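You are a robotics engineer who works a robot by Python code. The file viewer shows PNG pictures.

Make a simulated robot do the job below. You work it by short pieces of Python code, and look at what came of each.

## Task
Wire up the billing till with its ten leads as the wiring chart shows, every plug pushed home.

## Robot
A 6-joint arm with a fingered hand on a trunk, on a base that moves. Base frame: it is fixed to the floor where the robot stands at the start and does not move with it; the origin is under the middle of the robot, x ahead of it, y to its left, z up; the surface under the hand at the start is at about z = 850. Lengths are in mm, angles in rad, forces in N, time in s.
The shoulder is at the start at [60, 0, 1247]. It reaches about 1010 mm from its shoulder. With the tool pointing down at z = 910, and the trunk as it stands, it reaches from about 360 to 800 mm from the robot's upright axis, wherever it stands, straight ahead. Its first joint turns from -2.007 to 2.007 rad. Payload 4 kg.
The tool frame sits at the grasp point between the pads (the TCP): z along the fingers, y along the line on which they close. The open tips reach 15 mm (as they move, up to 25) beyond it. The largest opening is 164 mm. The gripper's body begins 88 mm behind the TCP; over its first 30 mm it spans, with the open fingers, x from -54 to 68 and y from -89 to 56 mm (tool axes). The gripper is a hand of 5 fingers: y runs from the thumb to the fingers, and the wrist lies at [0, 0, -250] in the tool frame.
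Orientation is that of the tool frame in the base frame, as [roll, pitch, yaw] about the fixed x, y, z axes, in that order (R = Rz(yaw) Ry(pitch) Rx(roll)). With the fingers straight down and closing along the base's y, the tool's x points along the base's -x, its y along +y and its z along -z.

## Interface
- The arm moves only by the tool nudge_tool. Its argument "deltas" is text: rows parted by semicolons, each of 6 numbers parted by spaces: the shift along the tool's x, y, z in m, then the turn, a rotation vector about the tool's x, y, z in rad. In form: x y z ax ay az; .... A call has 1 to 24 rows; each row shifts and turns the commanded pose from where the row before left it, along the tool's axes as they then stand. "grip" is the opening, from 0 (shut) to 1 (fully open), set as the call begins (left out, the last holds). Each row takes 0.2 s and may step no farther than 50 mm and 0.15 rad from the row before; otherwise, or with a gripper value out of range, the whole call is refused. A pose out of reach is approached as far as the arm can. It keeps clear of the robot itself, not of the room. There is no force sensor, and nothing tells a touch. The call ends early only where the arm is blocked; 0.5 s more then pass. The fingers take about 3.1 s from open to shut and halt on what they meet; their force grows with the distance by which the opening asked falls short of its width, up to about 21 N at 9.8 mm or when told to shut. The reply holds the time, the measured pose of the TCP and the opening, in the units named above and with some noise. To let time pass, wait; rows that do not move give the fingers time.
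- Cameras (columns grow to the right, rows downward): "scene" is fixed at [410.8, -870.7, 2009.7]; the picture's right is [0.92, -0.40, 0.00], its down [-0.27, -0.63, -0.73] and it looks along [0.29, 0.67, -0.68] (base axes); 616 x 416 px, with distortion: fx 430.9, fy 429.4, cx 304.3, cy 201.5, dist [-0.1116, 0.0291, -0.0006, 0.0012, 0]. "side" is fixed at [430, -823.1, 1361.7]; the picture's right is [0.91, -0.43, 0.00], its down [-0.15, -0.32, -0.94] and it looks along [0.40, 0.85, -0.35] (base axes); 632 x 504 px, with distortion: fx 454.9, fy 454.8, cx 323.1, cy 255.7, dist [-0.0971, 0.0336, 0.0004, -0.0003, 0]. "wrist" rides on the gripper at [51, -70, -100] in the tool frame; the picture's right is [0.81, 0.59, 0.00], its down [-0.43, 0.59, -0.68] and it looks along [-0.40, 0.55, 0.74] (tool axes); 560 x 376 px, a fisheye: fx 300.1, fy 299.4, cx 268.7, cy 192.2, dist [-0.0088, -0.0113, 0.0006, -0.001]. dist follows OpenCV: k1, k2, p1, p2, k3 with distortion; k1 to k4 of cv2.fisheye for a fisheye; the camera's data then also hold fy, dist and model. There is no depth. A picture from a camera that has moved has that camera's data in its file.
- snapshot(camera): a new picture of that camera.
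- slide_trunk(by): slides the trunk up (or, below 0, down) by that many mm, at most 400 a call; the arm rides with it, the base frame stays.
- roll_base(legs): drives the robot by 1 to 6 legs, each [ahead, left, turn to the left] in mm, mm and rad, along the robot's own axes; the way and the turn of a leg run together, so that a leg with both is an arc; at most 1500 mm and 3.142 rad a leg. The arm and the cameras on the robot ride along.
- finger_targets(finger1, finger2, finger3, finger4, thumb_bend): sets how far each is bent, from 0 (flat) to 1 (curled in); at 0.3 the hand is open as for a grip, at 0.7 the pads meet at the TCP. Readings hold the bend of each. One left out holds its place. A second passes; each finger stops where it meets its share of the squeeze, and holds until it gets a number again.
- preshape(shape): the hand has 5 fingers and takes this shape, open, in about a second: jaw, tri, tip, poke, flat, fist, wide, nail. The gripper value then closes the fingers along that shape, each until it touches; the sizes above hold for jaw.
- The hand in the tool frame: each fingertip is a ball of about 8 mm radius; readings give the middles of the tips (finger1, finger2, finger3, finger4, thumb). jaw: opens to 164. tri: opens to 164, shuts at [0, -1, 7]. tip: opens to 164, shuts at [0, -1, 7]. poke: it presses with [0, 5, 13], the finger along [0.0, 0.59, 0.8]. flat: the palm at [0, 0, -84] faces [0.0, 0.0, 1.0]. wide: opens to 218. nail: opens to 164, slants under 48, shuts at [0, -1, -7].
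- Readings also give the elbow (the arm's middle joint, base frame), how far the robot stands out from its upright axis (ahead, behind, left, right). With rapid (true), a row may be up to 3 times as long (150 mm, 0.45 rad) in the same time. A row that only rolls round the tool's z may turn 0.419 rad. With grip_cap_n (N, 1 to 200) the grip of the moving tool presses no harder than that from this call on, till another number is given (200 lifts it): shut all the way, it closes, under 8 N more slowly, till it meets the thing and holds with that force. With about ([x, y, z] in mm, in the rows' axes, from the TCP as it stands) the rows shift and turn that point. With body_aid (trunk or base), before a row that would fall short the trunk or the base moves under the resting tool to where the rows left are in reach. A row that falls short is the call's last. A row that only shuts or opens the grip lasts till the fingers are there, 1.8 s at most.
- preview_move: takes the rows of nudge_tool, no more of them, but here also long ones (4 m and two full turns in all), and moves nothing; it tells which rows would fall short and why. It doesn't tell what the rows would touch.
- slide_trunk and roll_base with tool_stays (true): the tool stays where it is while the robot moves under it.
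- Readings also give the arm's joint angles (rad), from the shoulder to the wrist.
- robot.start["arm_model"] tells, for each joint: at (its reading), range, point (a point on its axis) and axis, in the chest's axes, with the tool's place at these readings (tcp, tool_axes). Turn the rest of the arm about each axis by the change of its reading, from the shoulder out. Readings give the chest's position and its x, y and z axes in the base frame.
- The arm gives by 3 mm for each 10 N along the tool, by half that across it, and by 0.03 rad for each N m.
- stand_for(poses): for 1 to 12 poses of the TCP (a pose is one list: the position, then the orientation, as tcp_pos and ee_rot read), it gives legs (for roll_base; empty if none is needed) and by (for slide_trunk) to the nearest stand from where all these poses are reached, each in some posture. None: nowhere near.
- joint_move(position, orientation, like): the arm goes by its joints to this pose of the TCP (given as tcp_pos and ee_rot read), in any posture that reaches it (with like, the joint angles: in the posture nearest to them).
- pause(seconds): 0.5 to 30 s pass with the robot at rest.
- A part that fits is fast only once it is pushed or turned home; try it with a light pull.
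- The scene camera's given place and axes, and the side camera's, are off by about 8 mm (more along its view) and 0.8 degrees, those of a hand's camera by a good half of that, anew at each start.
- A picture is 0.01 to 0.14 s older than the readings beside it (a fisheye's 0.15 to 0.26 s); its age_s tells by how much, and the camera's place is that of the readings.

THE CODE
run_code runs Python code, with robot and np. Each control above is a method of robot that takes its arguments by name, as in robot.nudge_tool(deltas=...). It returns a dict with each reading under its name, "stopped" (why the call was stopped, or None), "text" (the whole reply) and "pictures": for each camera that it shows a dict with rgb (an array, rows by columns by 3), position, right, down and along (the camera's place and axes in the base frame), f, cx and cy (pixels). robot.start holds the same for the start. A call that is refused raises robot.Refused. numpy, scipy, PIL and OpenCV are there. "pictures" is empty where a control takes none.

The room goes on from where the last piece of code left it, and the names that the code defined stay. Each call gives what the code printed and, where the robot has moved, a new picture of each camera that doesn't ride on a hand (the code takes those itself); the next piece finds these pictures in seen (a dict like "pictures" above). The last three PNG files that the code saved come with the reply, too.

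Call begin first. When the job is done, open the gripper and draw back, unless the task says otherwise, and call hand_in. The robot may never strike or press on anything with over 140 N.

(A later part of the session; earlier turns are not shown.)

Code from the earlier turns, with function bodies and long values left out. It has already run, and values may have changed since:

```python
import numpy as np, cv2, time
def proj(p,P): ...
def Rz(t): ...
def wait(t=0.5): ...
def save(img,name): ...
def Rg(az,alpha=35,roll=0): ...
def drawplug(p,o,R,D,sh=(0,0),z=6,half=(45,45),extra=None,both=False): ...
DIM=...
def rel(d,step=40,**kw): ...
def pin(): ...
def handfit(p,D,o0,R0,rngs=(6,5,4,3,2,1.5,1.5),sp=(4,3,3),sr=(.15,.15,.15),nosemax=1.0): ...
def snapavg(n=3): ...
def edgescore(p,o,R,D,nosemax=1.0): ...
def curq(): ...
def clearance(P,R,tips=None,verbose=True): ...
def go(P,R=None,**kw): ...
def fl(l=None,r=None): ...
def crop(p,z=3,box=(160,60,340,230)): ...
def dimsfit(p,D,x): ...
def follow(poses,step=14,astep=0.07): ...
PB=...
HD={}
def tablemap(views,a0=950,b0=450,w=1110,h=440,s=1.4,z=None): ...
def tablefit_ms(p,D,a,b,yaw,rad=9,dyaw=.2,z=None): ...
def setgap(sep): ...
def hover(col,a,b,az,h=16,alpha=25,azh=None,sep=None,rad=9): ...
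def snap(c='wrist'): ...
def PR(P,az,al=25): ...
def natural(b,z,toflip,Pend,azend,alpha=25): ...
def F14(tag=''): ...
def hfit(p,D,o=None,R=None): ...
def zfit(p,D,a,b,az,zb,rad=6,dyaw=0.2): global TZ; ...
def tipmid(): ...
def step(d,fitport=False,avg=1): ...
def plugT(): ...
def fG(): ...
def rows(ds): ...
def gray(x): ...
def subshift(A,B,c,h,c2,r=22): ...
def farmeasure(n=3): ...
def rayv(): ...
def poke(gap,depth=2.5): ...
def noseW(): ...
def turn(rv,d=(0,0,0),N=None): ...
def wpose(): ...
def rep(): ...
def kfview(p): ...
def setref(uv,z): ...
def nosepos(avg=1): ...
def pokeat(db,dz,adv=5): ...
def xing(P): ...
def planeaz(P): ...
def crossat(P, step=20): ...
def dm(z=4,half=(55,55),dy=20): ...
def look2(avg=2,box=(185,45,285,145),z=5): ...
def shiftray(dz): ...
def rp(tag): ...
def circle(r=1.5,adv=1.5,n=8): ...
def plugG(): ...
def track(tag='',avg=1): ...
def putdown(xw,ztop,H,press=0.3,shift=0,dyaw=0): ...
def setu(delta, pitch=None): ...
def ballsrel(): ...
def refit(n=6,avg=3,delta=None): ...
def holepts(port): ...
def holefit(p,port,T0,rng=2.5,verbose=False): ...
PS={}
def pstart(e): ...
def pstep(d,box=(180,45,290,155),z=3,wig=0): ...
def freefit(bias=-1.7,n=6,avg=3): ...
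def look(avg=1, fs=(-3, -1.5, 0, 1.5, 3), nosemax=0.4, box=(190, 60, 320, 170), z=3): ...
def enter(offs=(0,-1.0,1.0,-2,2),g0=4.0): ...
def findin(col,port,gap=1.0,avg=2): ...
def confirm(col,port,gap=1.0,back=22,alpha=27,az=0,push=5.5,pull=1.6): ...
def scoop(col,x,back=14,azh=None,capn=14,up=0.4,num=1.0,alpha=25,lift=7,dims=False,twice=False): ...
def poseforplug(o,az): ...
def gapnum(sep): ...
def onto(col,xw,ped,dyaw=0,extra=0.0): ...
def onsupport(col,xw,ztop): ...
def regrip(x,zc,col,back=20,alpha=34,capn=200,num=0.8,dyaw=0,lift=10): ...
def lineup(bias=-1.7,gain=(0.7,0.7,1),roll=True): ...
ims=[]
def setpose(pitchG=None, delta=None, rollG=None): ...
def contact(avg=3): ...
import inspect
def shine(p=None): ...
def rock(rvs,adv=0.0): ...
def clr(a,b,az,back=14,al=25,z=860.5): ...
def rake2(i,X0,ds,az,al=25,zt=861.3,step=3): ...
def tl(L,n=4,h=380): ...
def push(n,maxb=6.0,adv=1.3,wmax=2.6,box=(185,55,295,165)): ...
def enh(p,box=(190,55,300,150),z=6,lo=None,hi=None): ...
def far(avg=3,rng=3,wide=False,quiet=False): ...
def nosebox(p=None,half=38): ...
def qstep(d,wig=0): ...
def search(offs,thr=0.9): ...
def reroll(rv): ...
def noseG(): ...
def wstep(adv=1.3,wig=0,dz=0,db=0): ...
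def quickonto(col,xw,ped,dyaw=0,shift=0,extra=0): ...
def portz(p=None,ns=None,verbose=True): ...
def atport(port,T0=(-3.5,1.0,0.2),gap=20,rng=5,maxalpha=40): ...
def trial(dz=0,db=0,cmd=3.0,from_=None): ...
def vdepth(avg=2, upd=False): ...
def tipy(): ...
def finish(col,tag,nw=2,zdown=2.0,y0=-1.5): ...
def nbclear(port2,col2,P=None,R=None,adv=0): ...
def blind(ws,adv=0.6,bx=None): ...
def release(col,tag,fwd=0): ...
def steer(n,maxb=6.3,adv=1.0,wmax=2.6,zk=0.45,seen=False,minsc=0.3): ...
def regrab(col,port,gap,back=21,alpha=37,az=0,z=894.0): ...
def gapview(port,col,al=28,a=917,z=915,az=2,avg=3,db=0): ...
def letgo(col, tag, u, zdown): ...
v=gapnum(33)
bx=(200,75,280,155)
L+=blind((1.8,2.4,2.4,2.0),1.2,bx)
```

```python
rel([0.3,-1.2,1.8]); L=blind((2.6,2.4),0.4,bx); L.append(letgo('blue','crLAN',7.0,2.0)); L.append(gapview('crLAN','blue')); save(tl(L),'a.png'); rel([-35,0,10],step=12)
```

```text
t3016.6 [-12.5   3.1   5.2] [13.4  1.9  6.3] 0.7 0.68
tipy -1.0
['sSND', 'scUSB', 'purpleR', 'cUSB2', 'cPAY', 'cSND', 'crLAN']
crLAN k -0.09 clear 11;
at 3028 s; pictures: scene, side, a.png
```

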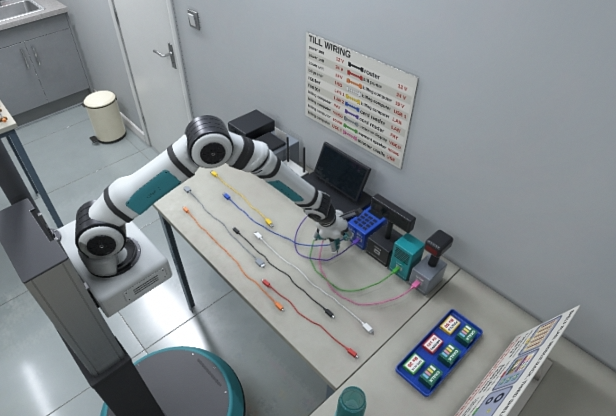

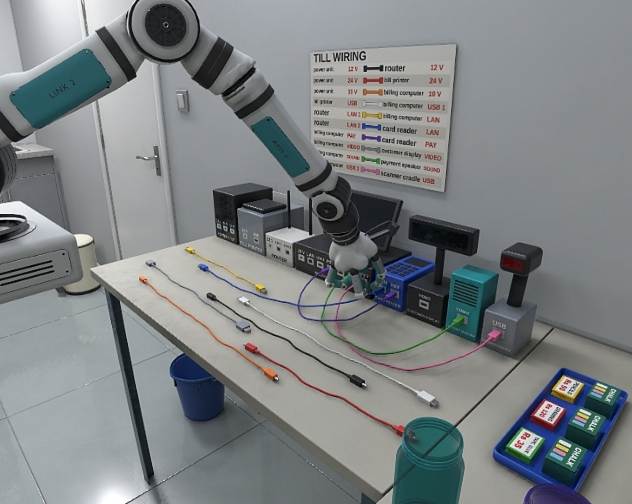

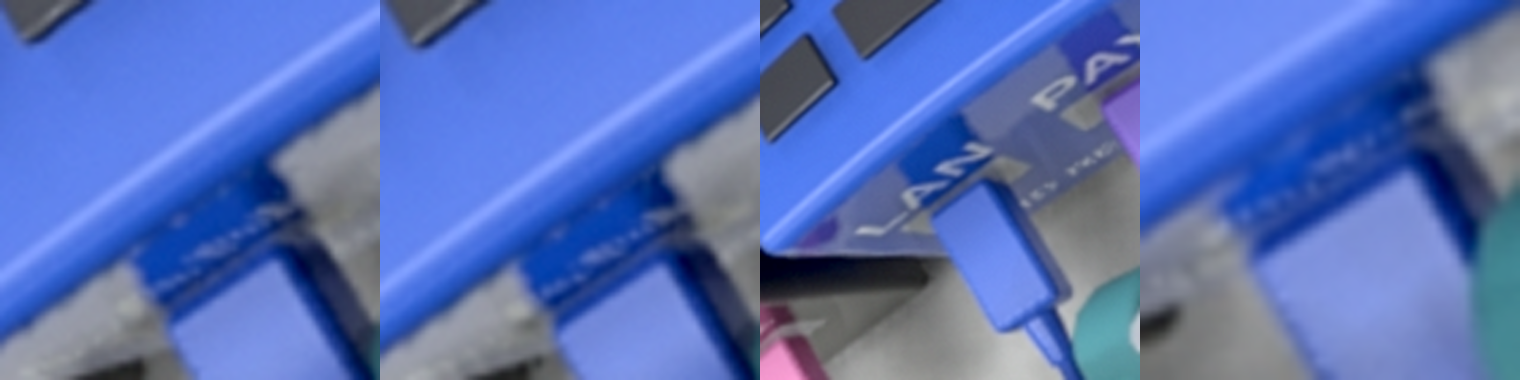

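```python
v=gapnum(31.5); fl(v,v); HD['port']='crPAY'; HD['T']=np.array([-3.8,0.3,-1.2]); ZOFF=-1.2
go([870,-345,925],Rg(0,32,0)); go([876,-345,912],Rg(0,32,0)); wait()
regrab('purple','crPAY',0.7,alpha=32,z=894.0); L=[enh(HD['p'],box=bx,z=5)]
rel([4,0,1.5],step=2); wait(); F14(); L+=blind((1.8,2.2),1.2,bx); rel([0.3,0,1.2]); L+=blind((2.4,2.4,2.0),0.8,bx); save(tl(L,3,400),'a.png')
```

```text
plug front at [ 932.4 -345.5  894. ] sc 0.55
clear 11.5
plug front at [ 933.  -343.9  893.5] sc 0.44
balls [-22.1  -1.3   1.4]
grip t3044.7 [-10.3  -2.    3.8] [12.9 -3.3  7. ] 0.7 0.67
(array([20.75,  0.72, -3.96]), array([-0.3,  7. , -0.5])) [-0.2  0.  -0.5]
 t3046.2 [-10.8   0.7   4.2] [13.  -0.4  7.5] 0.7 0.68
 t3052.7 [-11.3   0.7   2.4] [13.2  0.9  6.7] 0.71 0.68
 t3062.9 [-10.1   1.8   2.8] [13.2  1.7  6.1] 0.71 0.68
at 3063 s; pictures: scene, side, a.png
```

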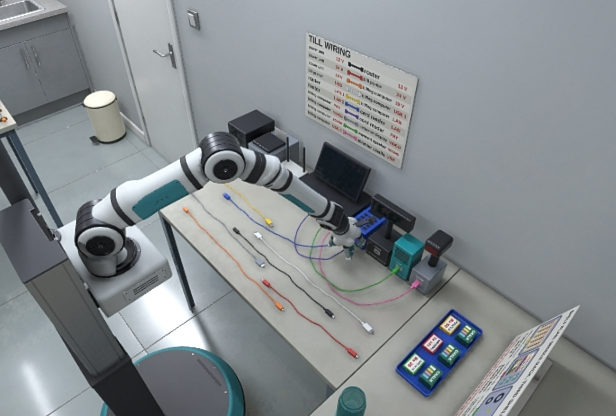

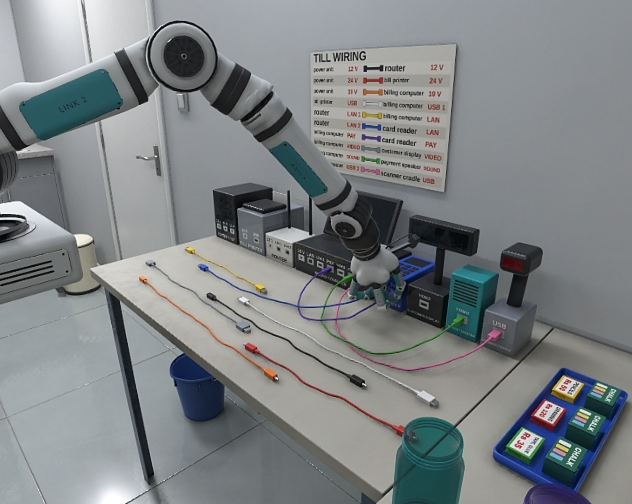

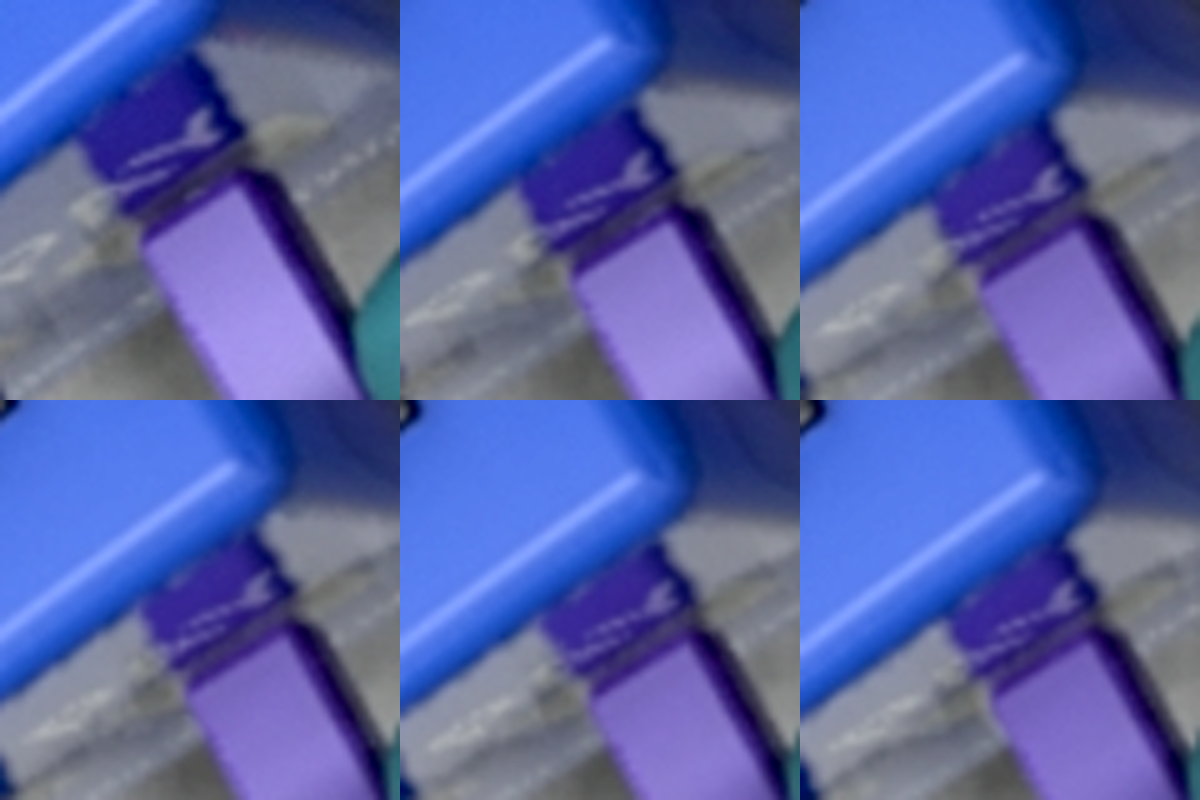

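```python
L=[letgo('purple','purpleR',6.0,2.0)]; L.append(gapview('crPAY','purple')); L.append(gapview('crLAN','blue')); rel([-25,0,8],step=12); go([890,-140,925],Rg(8,30,0)); L.append(gapview('cPAY','purple',az=8)); save(tl(L),'a.png'); rel([-45,0,20],step=12); print(curq())
```

```text
tipy -0.8
['sSND', 'scUSB', 'purpleR', 'cUSB2', 'cPAY', 'cSND', 'crLAN']
crPAY k -0.08 clear 11; crLAN k -0.08 clear 11; cPAY k -0.05 clear 10; [0.15 0.79 1.76 0.85 0.16 2.06]
at 3083 s; pictures: scene, side, a.png
```

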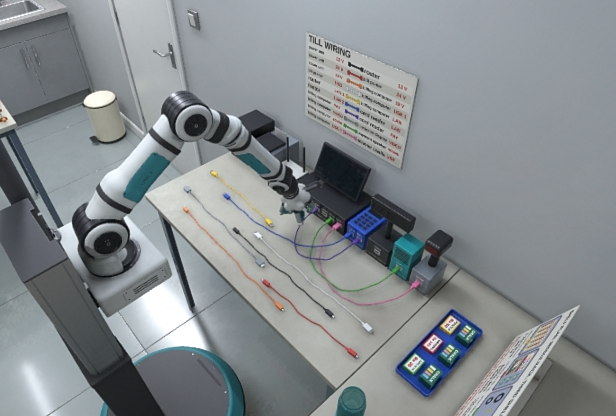

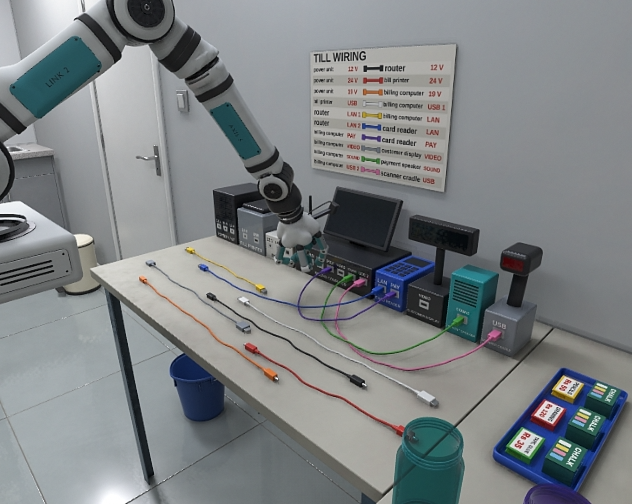

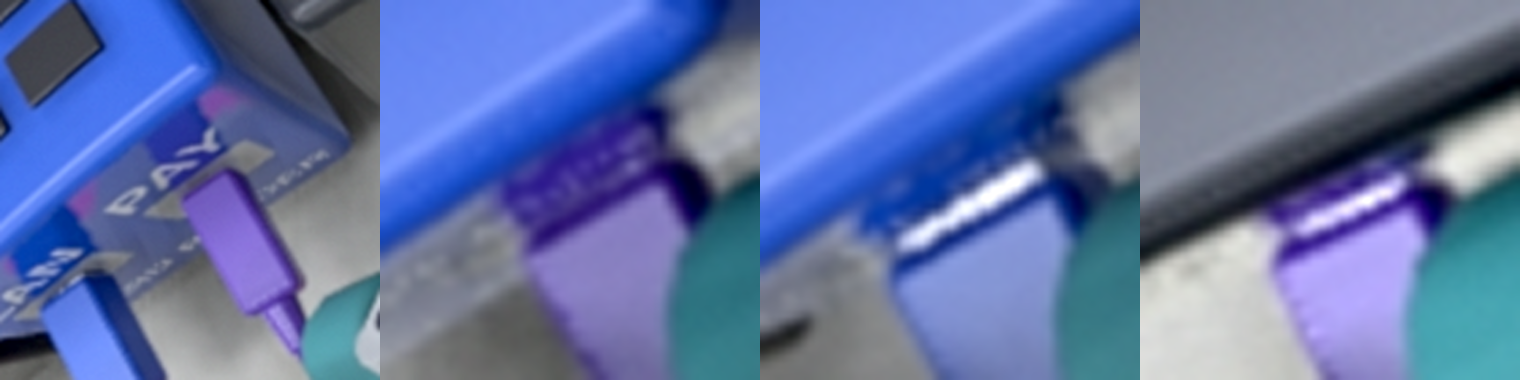

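```python
def hoverrev(col,a,b,az,h=20,alpha=22,rad=9):
    # look at a plug with the hand pointing against it; gives its pose reversed (as a pedestal)
    D=DIM[col]; azh=az-180 if az>0 else az+180; R=Rg(azh,alpha,0); G=Rz(np.radians(azh)); P=np.array([a,b,860.])+G@[-6,-5,h]
    go(P,R,fix=1); wait(); p=snap(); x,im,sc=tablefit_ms(p,D,a,b,np.radians(az),rad)
    print('plug',x[:2],np.degrees(x[2]),'score %.2f'%sc)
    xr=np.array([x[0]-D[0]*np.cos(x[2]),x[1]-D[0]*np.sin(x[2]),x[2]-np.pi*np.sign(x[2])]); return p,xr,im
crossat([780,-160,940]); follow([PR([720,-170,935],-50,22),PR([640,-200,915],-88,22)]); setgap(40)
pr,xr,imr=hoverrev('red',593,-237,90)
pg,xg,img=hover('gray',633,-178,-90,alpha=22,sep=40)
p=kfview(snapavg(3)); r=dimsfit(p,DIM['gray'],xg)
save(tl([imr,crop(pr,2),img,crop(pg,2)]),'a.png'); print(curq())
```

```text
cross at [ 780 -160  940] az -6.9 alpha 25.9
[ 0.11  0.64  2.05  1.74 -0.1   1.62]
gap 0.64 [  5.6 -19.9   7.8   6.1  18.5   7.5]
plug [ 590.18 -235.19] 93.97640906179275 score 0.52
gap 0.64 [  7.1 -20.4   7.1   7.   19.3   7.4]
plug [ 631.09 -177.44] -94.39223119362042 score 0.24
dims [27.53 19.42  8.    8.45 13.61  4.5   0.  ]
front centre rel pinch (f,l,u) [ 28.13   3.64 -17.8 ] roll,pitch(down+),yaw [ 0.36 -3.06 -3.54]
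[-0.06  0.73  2.13  2.23 -0.49  2.53]
at 3103 s; pictures: scene, side, a.png
```

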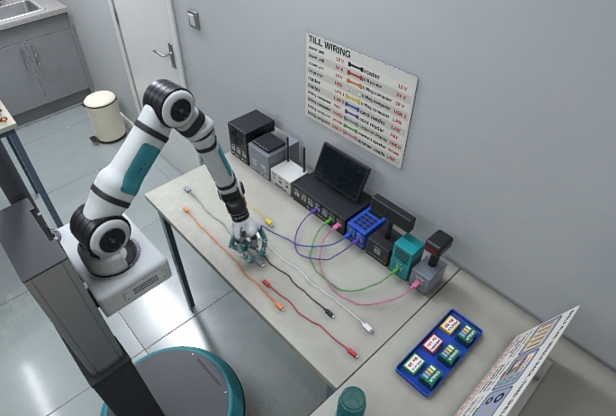

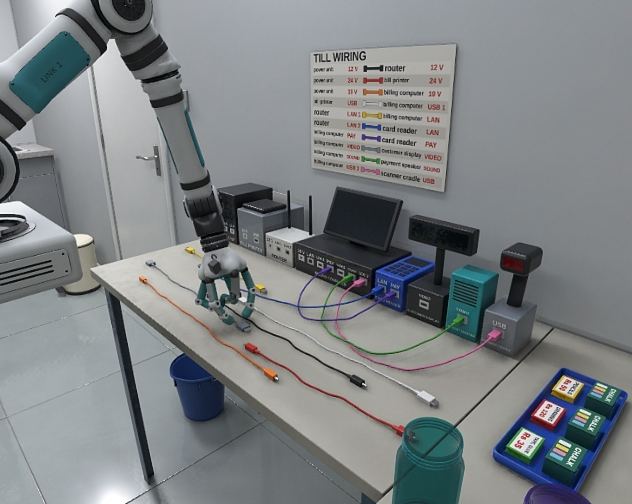

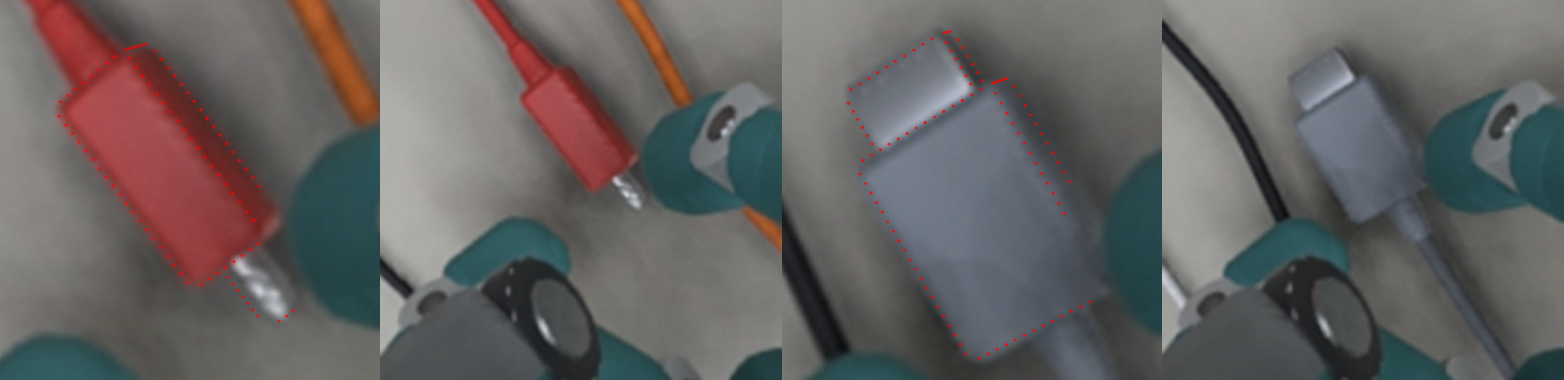

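```python
DIM['gray']=[27,19.2,8,8.4,13.8,4.5,0]; setgap(39)
ims.clear(); im1=scoop('gray',xg,back=15,lift=14,alpha=22)
try:
    assert HD['score']>0.1
    xs,zc,im2=quickonto('gray',xr,'red',shift=1); L=[im1]+ims+[im2]
except Exception as ex:
    print('EX',ex); L=[im1]+ims
save(tl(L,5,380),'a.png')
```

```text
gap 0.642 [  5.7 -19.5   6.9   7.5  19.1   6.7]
touch at 861.0 read 859.9 [-1.3 -1.4 -0.8  0.2 -0.7 -1. ]
[  5.3 -21.    6.    7.6  18.3   6.6]
front centre rel pinch (f,l,u) [13.75  1.6  -2.94] roll,pitch(down+),yaw [ 0.15 -2.85  0.5 ]
light t3114.8 [-18.   -5.5   6.6] [19.  -6.3  6. ] 0.65 0.64
curl t3117.1 [-16.1  -4.6   6.8] [17.5 -4.7  7.4] 0.65 0.65
lift t3118.7 [-16.1  -4.6   6.8] [17.5 -4.7  7.4] 0.65 0.65
(array([14.97,  2.47, -3.84]), array([-1.7, -2.7,  3.8])) balls [-14.9  -2.3   3.3] sc 0.27
open t3125.1 [-21.5  -6.8   6.5] [20.6 -7.3  7. ] 0.63 0.63
on support [ 591.8 -262.6] -86.1 sc 0.21 | free [ 590.3 -263.   872.6] [  0.4  -0.7 -88.8] zc 872.3 nominal 866.3 sc 0.29
at 3126 s; pictures: scene, side, a.png
```

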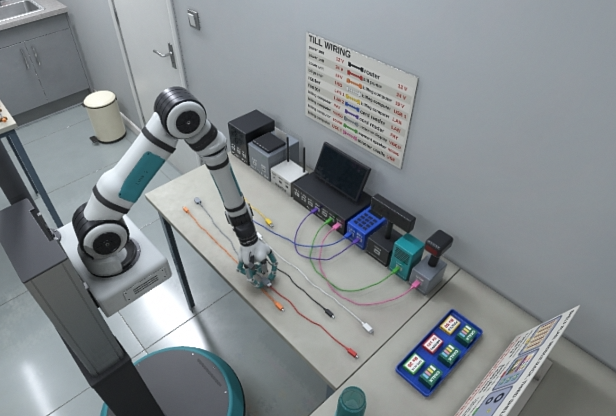

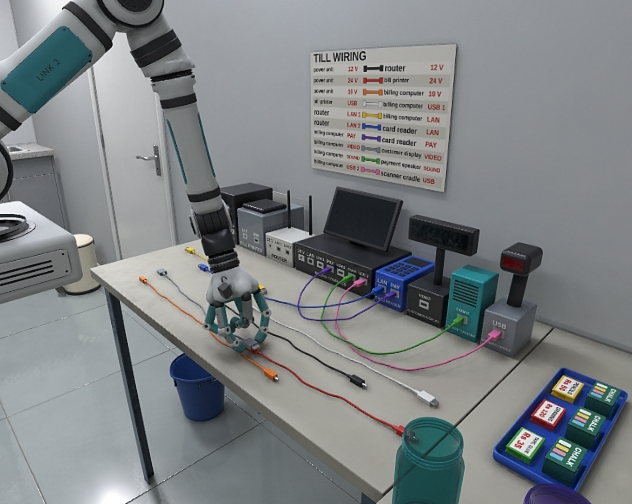

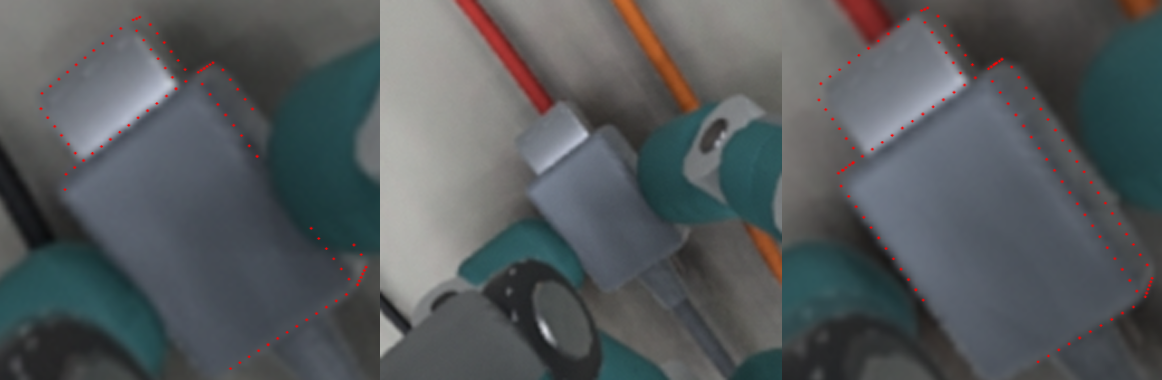

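```python
p=kfview(snapavg(5)); res=[]
for W in (19.2,19.8,20.4,21):
    for H in (7.5,8.5,9.5,10.5):
        D=[27,W,H,8.4,14.2,4.5,0]
        o,R=handfit(p,D,np.array([591.5,-262.8,862.3+H/2]),Rz(np.radians(-87)),rngs=(4,3,2,1.5,1.5),sp=(3,3,0.02),sr=(0.002,0.002,0.1))[:2]
        res.append((round(edgescore(p,o,R,D),3),W,H,o,R))
res.sort(key=lambda t:-t[0]); print([(r[0],r[1],r[2]) for r in res])
_,W,H,o,R=res[0]; D=[27,W,H,8.4,14.2,4.5,0]; print(o,np.degrees(np.arctan2(R[1,0],R[0,0])))
save(tl([drawplug(p,o,R,D,z=7,half=(50,50)),enh(p,box=(200,85,310,195),z=6)],h=660),'a.png')
```

```text
[(np.float64(0.297), 19.8, 10.5), (np.float64(0.275), 20.4, 10.5), (np.float64(0.275), 21, 7.5), (np.float64(0.273), 20.4, 9.5), (np.float64(0.273), 21, 8.5), (np.float64(0.26), 20.4, 8.5), (np.float64(0.256), 19.2, 10.5), (np.float64(0.254), 20.4, 7.5), (np.float64(0.253), 21, 9.5), (np.float64(0.251), 19.8, 9.5), (np.float64(0.245), 21, 10.5), (np.float64(0.235), 19.8, 8.5), (np.float64(0.222), 19.2, 9.5), (np.float64(0.222), 19.8, 7.5), (np.float64(0.202), 19.2, 8.5), (np.float64(0.182), 19.2, 7.5)]
[ 591.92 -262.64  867.55] -87.42252096385715
at 3128 s; pictures: scene, side, a.png
```

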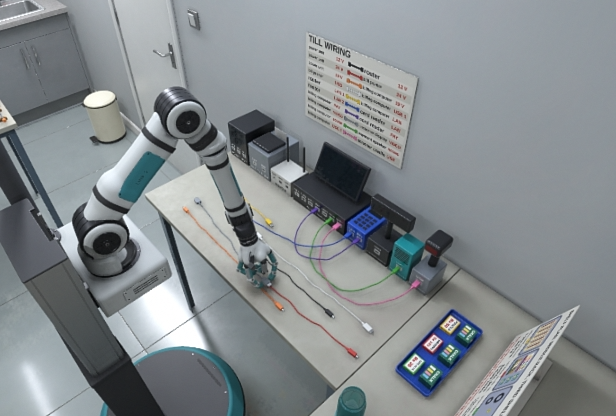

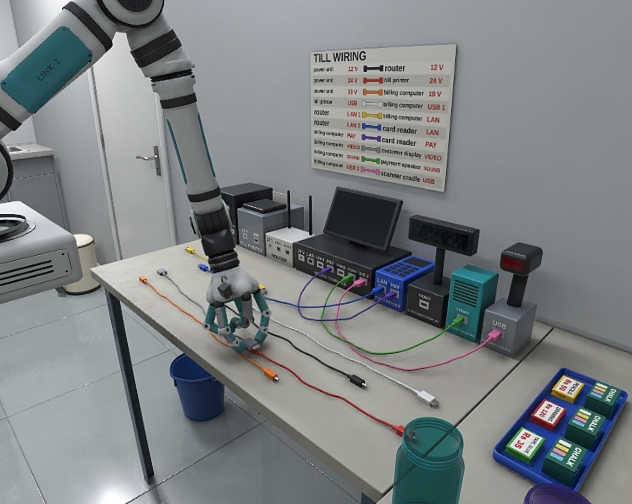

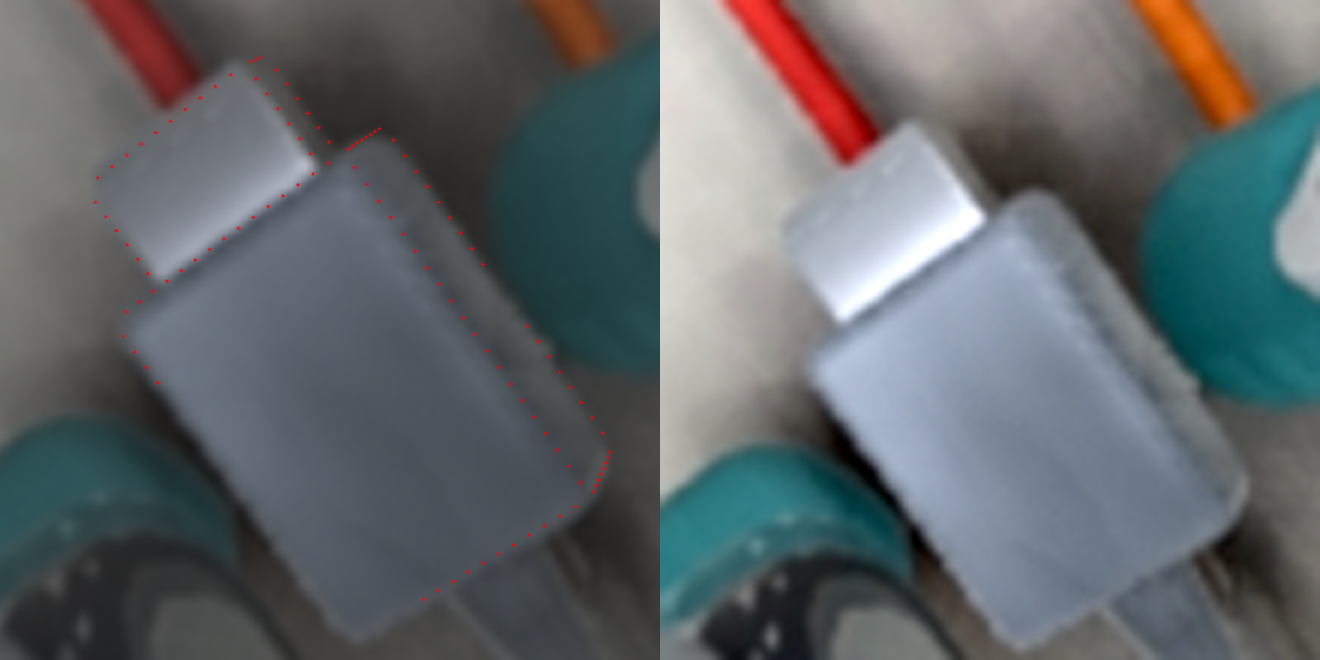

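```python
DIM['gray']=[27.3,20,10.5,8.8,14,4.5,0]
im=regrip(np.array([591.9,-262.7,np.radians(-87.4)]),867.5,'gray',back=20.5,alpha=30); print(curq())
src=inspect.getsource(track).replace('0.15','0.1'); exec(src)
assert HD['score'] is not None
setpose(7,0,0); P0=pin(); ims.clear()
follow([PR([P0[0],P0[1],905],-87,30),PR([700,-300,925],-65,28),PR([780,-350,930],-45,28)],step=14); track('half'); crossat([800,-370,930]); track('crossed')
follow([PR([850,-422,912],0,32)]); ZOFF=-1.5; e=atport('dVID'); portz(ns=['dVID','crPAY','crLAN','sSND']); save(im,'b.png'); save(tl(ims+[HD['im']]),'a.png')
```

```text
down t3130.6 [-21.5  -6.8   6.5] [20.6 -7.3  7. ] 0.63 0.63
light t3133.5 [-16.1  -6.4   7.1] [17.4 -6.1  8. ] 0.65 0.64
sq t3135.9 [-15.6  -3.8   7.7] [16.5 -4.4  6.5] 0.66 0.65
lift t3139.9 [-16.1  -1.6   6.8] [17.6 -2.   8. ] 0.66 0.65
(array([18.  ,  1.49, -3.55]), array([-0.8,  6. , -0.5])) balls [-20.3  -2.4  -1.2] sc 0.35
[ 0.09  0.73  2.25  1.73 -0.53  2.84]
set (array([18.  ,  1.96, -5.11]), array([ 0. ,  7. , -0.4])) balls [-20.4  -2.8  -0. ]
half (array([18.02,  2.22, -5.11]), array([-0. ,  7. , -0.6])) sc 0.36
cross at [ 800 -370  930] az -25.4 alpha 30.5
[0.53 0.78 1.83 1.47 0.12 1.46]
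crossed (array([18.01,  2.23, -5.11]), array([-0.1,  7. , -1.3])) sc 0.40
clear at home 12.1 [0.6  1.09 1.31 0.87 0.39 1.79]
far: nose-port [-19.19  -0.08   0.31] T [-3.8  0.6 -1.5] hole 0.38 edge-hole [ 0.2 -0. ] rpy [-0.   0.  -1.1] sc 0.33
port free z [[-3.6, 0.8, -1.8], [-3.6, 0.7, -1.7], [-3.6, 0.7, -1.7]]
at 3154 s; pictures: scene, side, b.png, a.png
```

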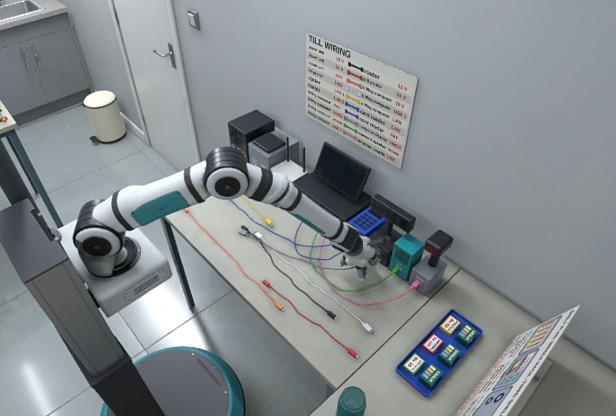

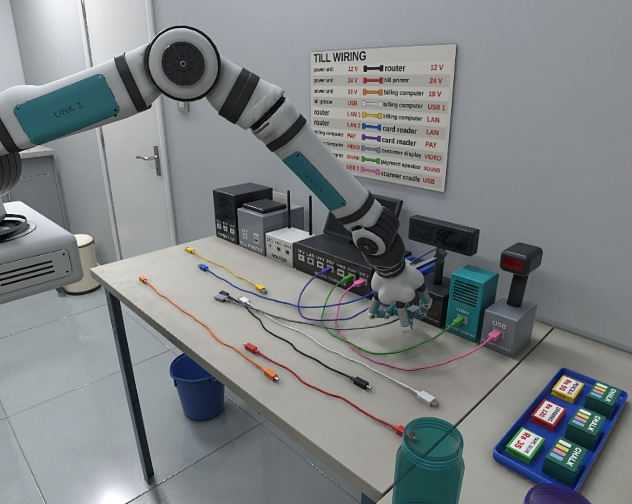

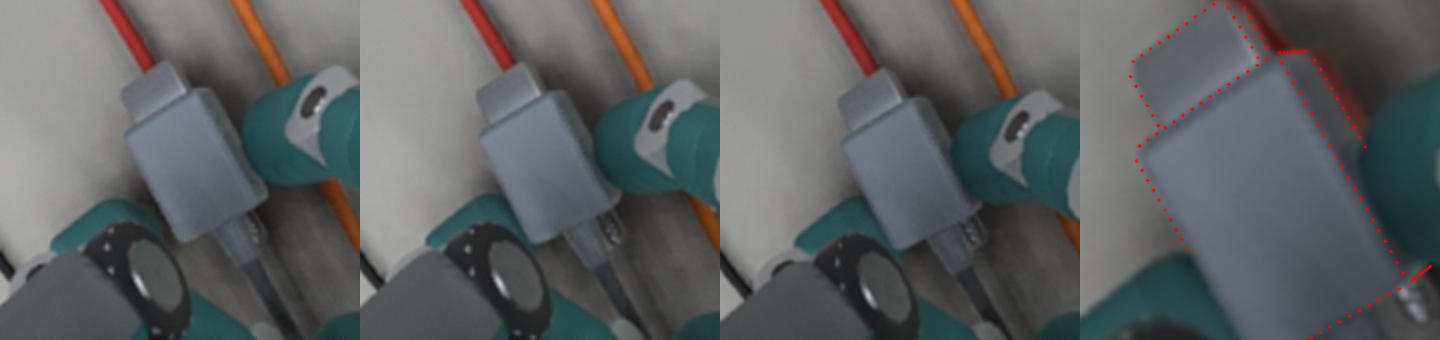

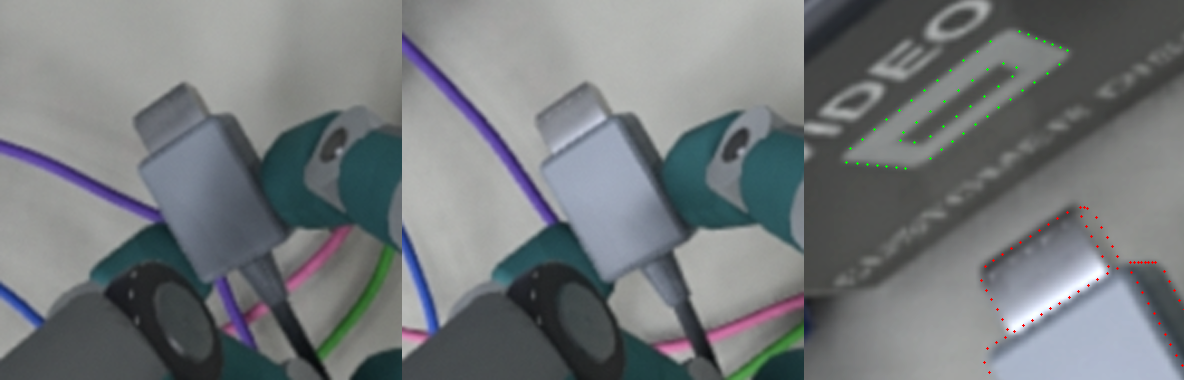

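```python
ZOFF=-1.7; turn([0,0,1.0]); wait(); ims.clear(); e=far(); r=search([-0.4,-1.5,0.7],thr=1.05); print(r); save(tl(ims),'a.png')
```

```text
far: nose-port [-19.16  -0.86   0.39] T [-3.6  1.3 -1.7] hole 0.37 edge-hole [ 0.2 -0.1] rpy [-0.  -0.   0.3] sc 0.31
trial dz -0.4 db 0.0 | berr [1.22 0.14] back 0.00 0.00 0.10 nose left -0.05 -0.80 sc 0.34
(-0.4, 0)
at 3165 s; pictures: scene, side, a.png
```

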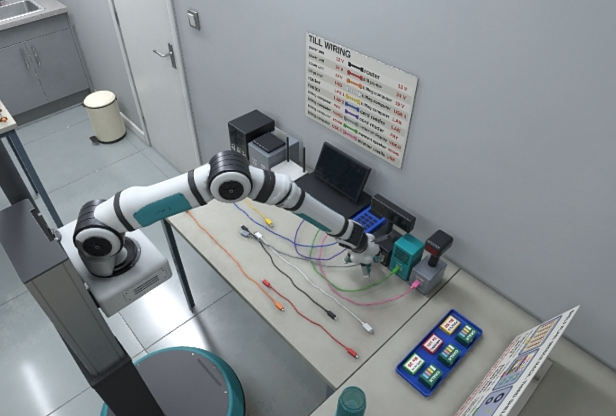

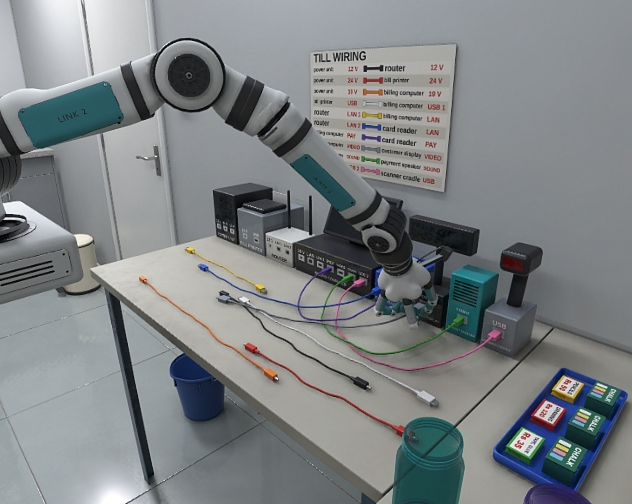

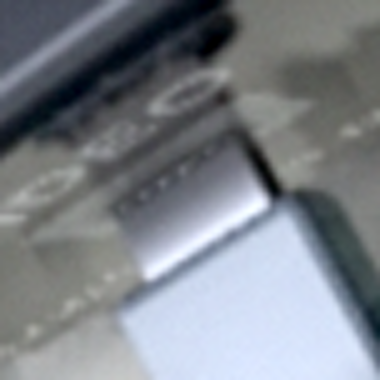

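```python
F14(); vdepth(); ims.clear(); wstep(1.3); F14(); vdepth(1); wstep(1.3,1.0); F14(); vdepth(1); ims.append(drawplug(HD['p'],HD['o'],HD['R'],HD['D'],z=5,half=(45,45))); save(tl(ims),'a.png')
```

```text
t3165.0 [-16.1  -1.6   6.8] [17.6 -2.   8. ] 0.66 0.65
   seen: a 2.45 b -0.27 z -0.4 | dT [ 0.5 -0.4] spread 3.7
cmd 4.3 back 1.27 dep 2.33 noseL 1.91 yaw -0.9 sc 0.35
 t3166.4 [-16.6  -1.1   6.8] [16.1 -1.9  7.7] 0.66 0.66
   seen: a 1.61 b -0.50 z -0.4 | dT [1.4 0.4] spread 1.8
cmd 5.6 back 1.90 dep 2.66 noseL 1.59 yaw -1.4 sc 0.35
 t3169.1 [-16.6  -1.1   6.8] [16.1 -1.9  7.7] 0.66 0.66
   seen: a 2.25 b -0.30 z -0.4 | dT [ 1.5 -0.1] spread 1.7
at 3169 s; pictures: scene, side, a.png
```

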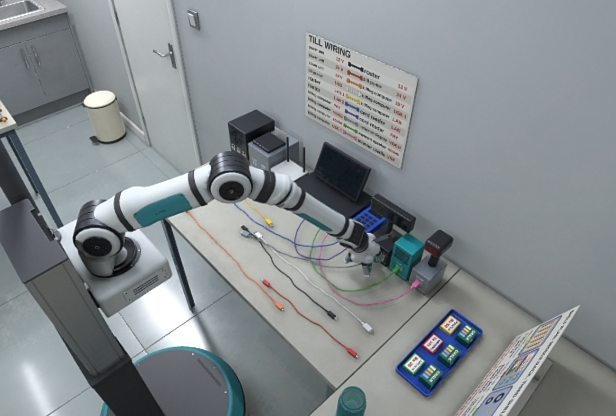

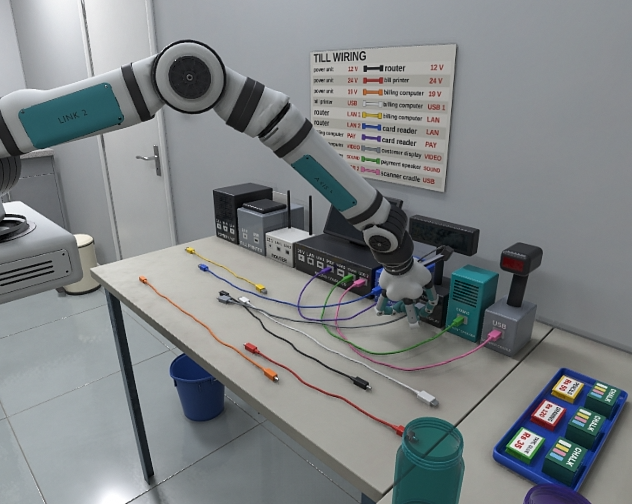

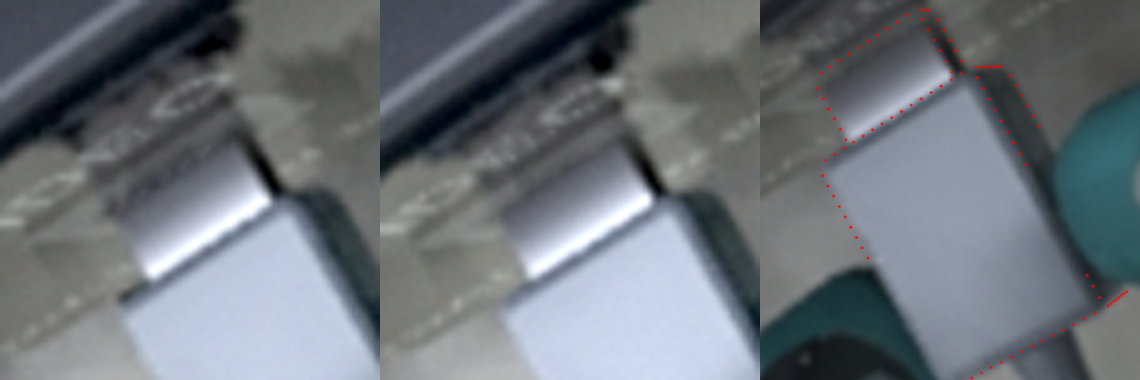

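```python
ims.clear(); PS['l0']-=0.3; steer(10,maxb=6.8,adv=1.2,minsc=0.18); save(tl(ims,5,300),'a.png')
```

```text
cmd 6.8 back 2.76 dep 2.52 noseL 1.95 yaw -1.4 sc 0.34
cmd 8.0 back 2.39 dep 4.30 noseL 1.19 yaw -2.5 sc 0.36
cmd 9.2 back 3.23 dep 4.19 noseL 1.65 yaw -3.2 sc 0.27
cmd 10.4 back 3.63 dep 4.77 noseL 1.33 yaw -2.1 sc 0.35
cmd 11.6 back 3.96 dep 5.46 noseL 1.32 yaw -1.9 sc 0.30
cmd 12.8 back 3.99 dep 6.62 noseL 1.32 yaw -1.9 sc 0.28
cmd 14.0 back 4.62 dep 6.84 noseL 2.31 yaw -1.7 sc 0.35
cmd 15.2 back 5.05 dep 7.37 noseL 1.68 yaw -2.3 sc 0.25
cmd 16.4 back 3.48 dep 11.01 noseL 0.98 yaw -3.2 sc 0.20
cmd 17.6 back 6.14 dep 8.08 noseL 1.44 yaw -3.5 sc 0.19
tracker jump
 t3200.7 [-16.3   0.6   7.1] [16.1  1.4  6.5] 0.67 0.67
at 3201 s; pictures: scene, side, a.png
```

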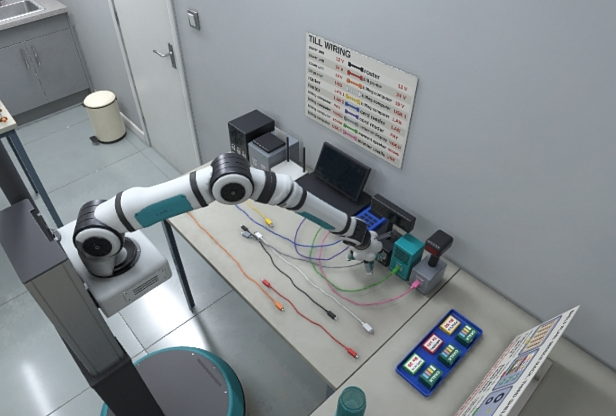

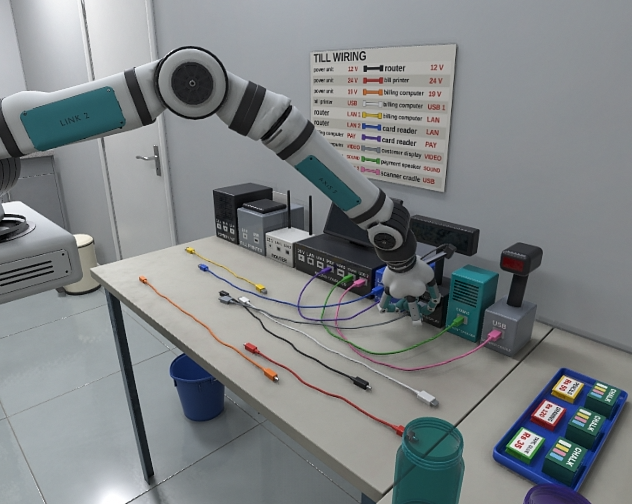

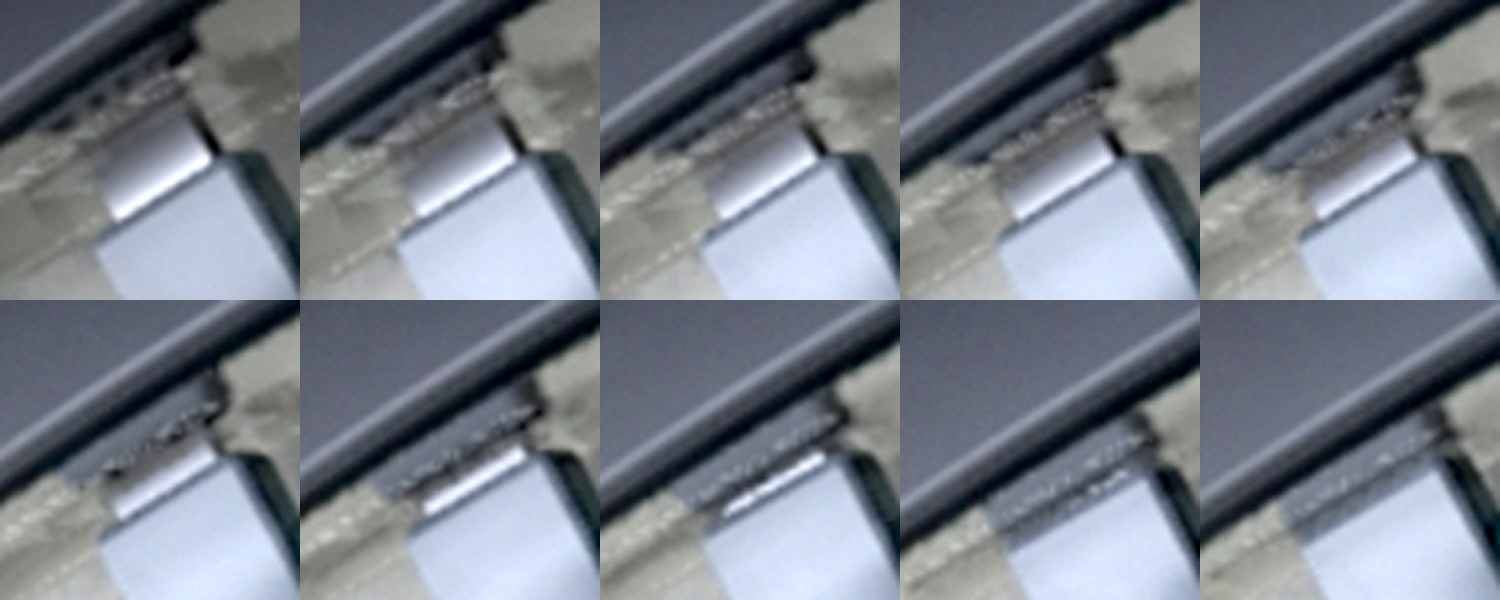

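```python
bx=(190,75,280,165); L=blind((2.4,2.0),0.6,bx)[1:]; rel([-7.5,0,-2.0],step=2); wait(); print(tipy()); L.append(enh(snapavg(2),box=bx,z=5))
for k in range(6):
    rel([-1.4,0,-0.3]); wait(1); print(k,round(tipy(),1),end='; '); L.append(enh(snapavg(2),box=bx,z=5))
save(tl(L,4,380),'a.png')
```

```text
t3207.3 [-15.6   1.1   6.4] [16.1  1.4  6.5] 0.67 0.67
-2.95
0 -4.0; 1 -4.7; 2 -5.2; 3 -6.5; 4 -6.8; 5 -6.8;
at 3221 s; pictures: scene, side, a.png
```

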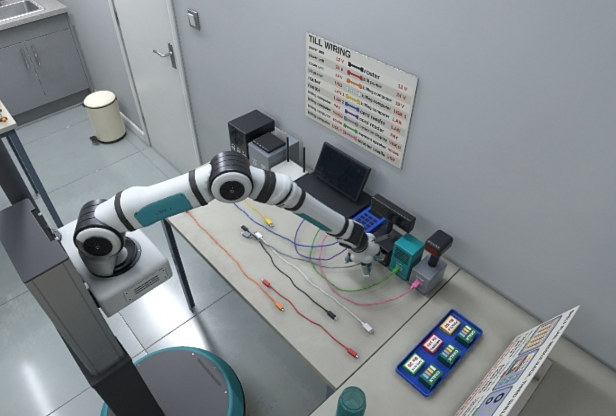

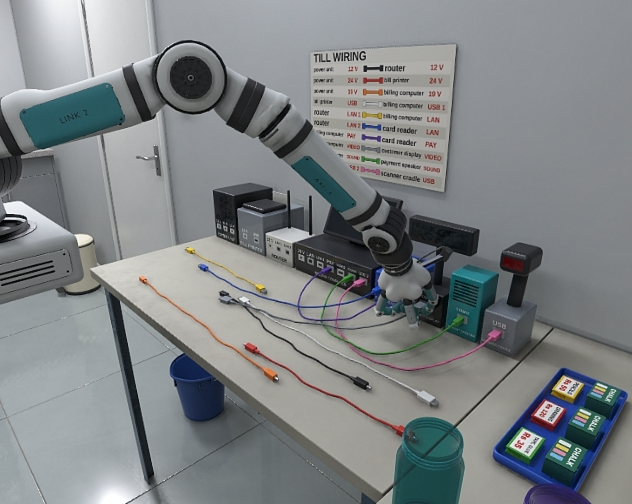

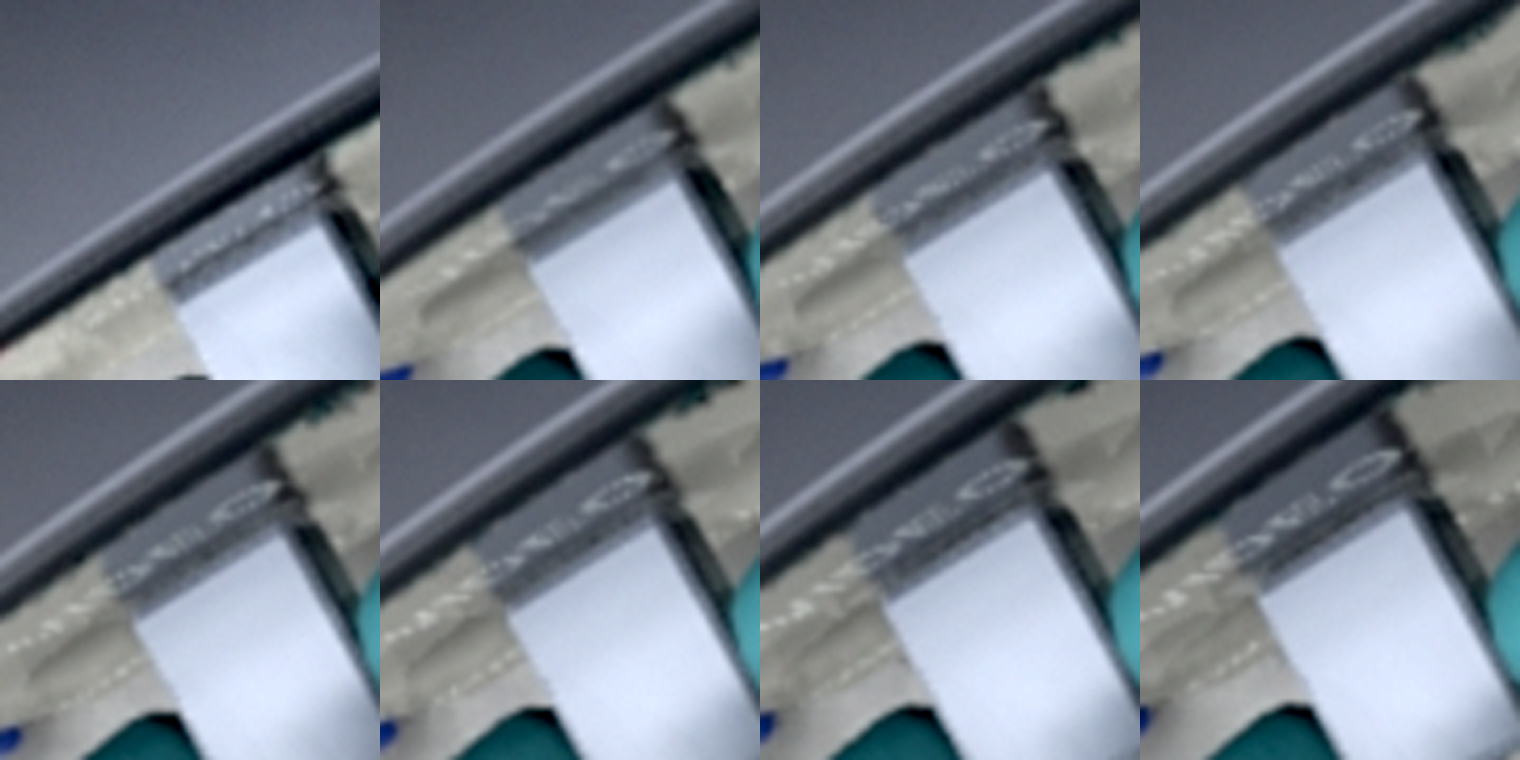

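```python
rel([9,0,2.0],step=2); wait(); rel([5,0,1.5],step=2); wait(); L=blind((2.2,2.2),0.8,bx); L.append(letgo('gray','dVID',5.5,1.7)); L.append(gapview('dVID','gray',al=30)); save(tl(L),'b.png')
rel([-45,0,30],step=12); V=[]
for P,az in (([740,-230,985],15),([720,-90,985],25),([640,-60,975],30),([720,60,985],40),([660,130,985],50)):
    go(P,Rg(az,20,0)); wait(); V.append(kfview(snapavg(1)))
print(curq()); save(tablemap(V,a0=900,b0=400,w=680,h=370,s=2.1),'a.png')
```

```text
t3231.0 [-15.7   0.5   6.8] [17.1  1.2  6.9] 0.67 0.66
tipy -1.6
['sSND', 'scUSB', 'purpleR', 'cUSB2', 'cPAY', 'cSND', 'crLAN', 'dVID']
dVID k -0.12 clear 11; [-0.33  0.42  2.21  0.73  0.26  1.95]
at 3253 s; pictures: scene, side, b.png, a.png
```

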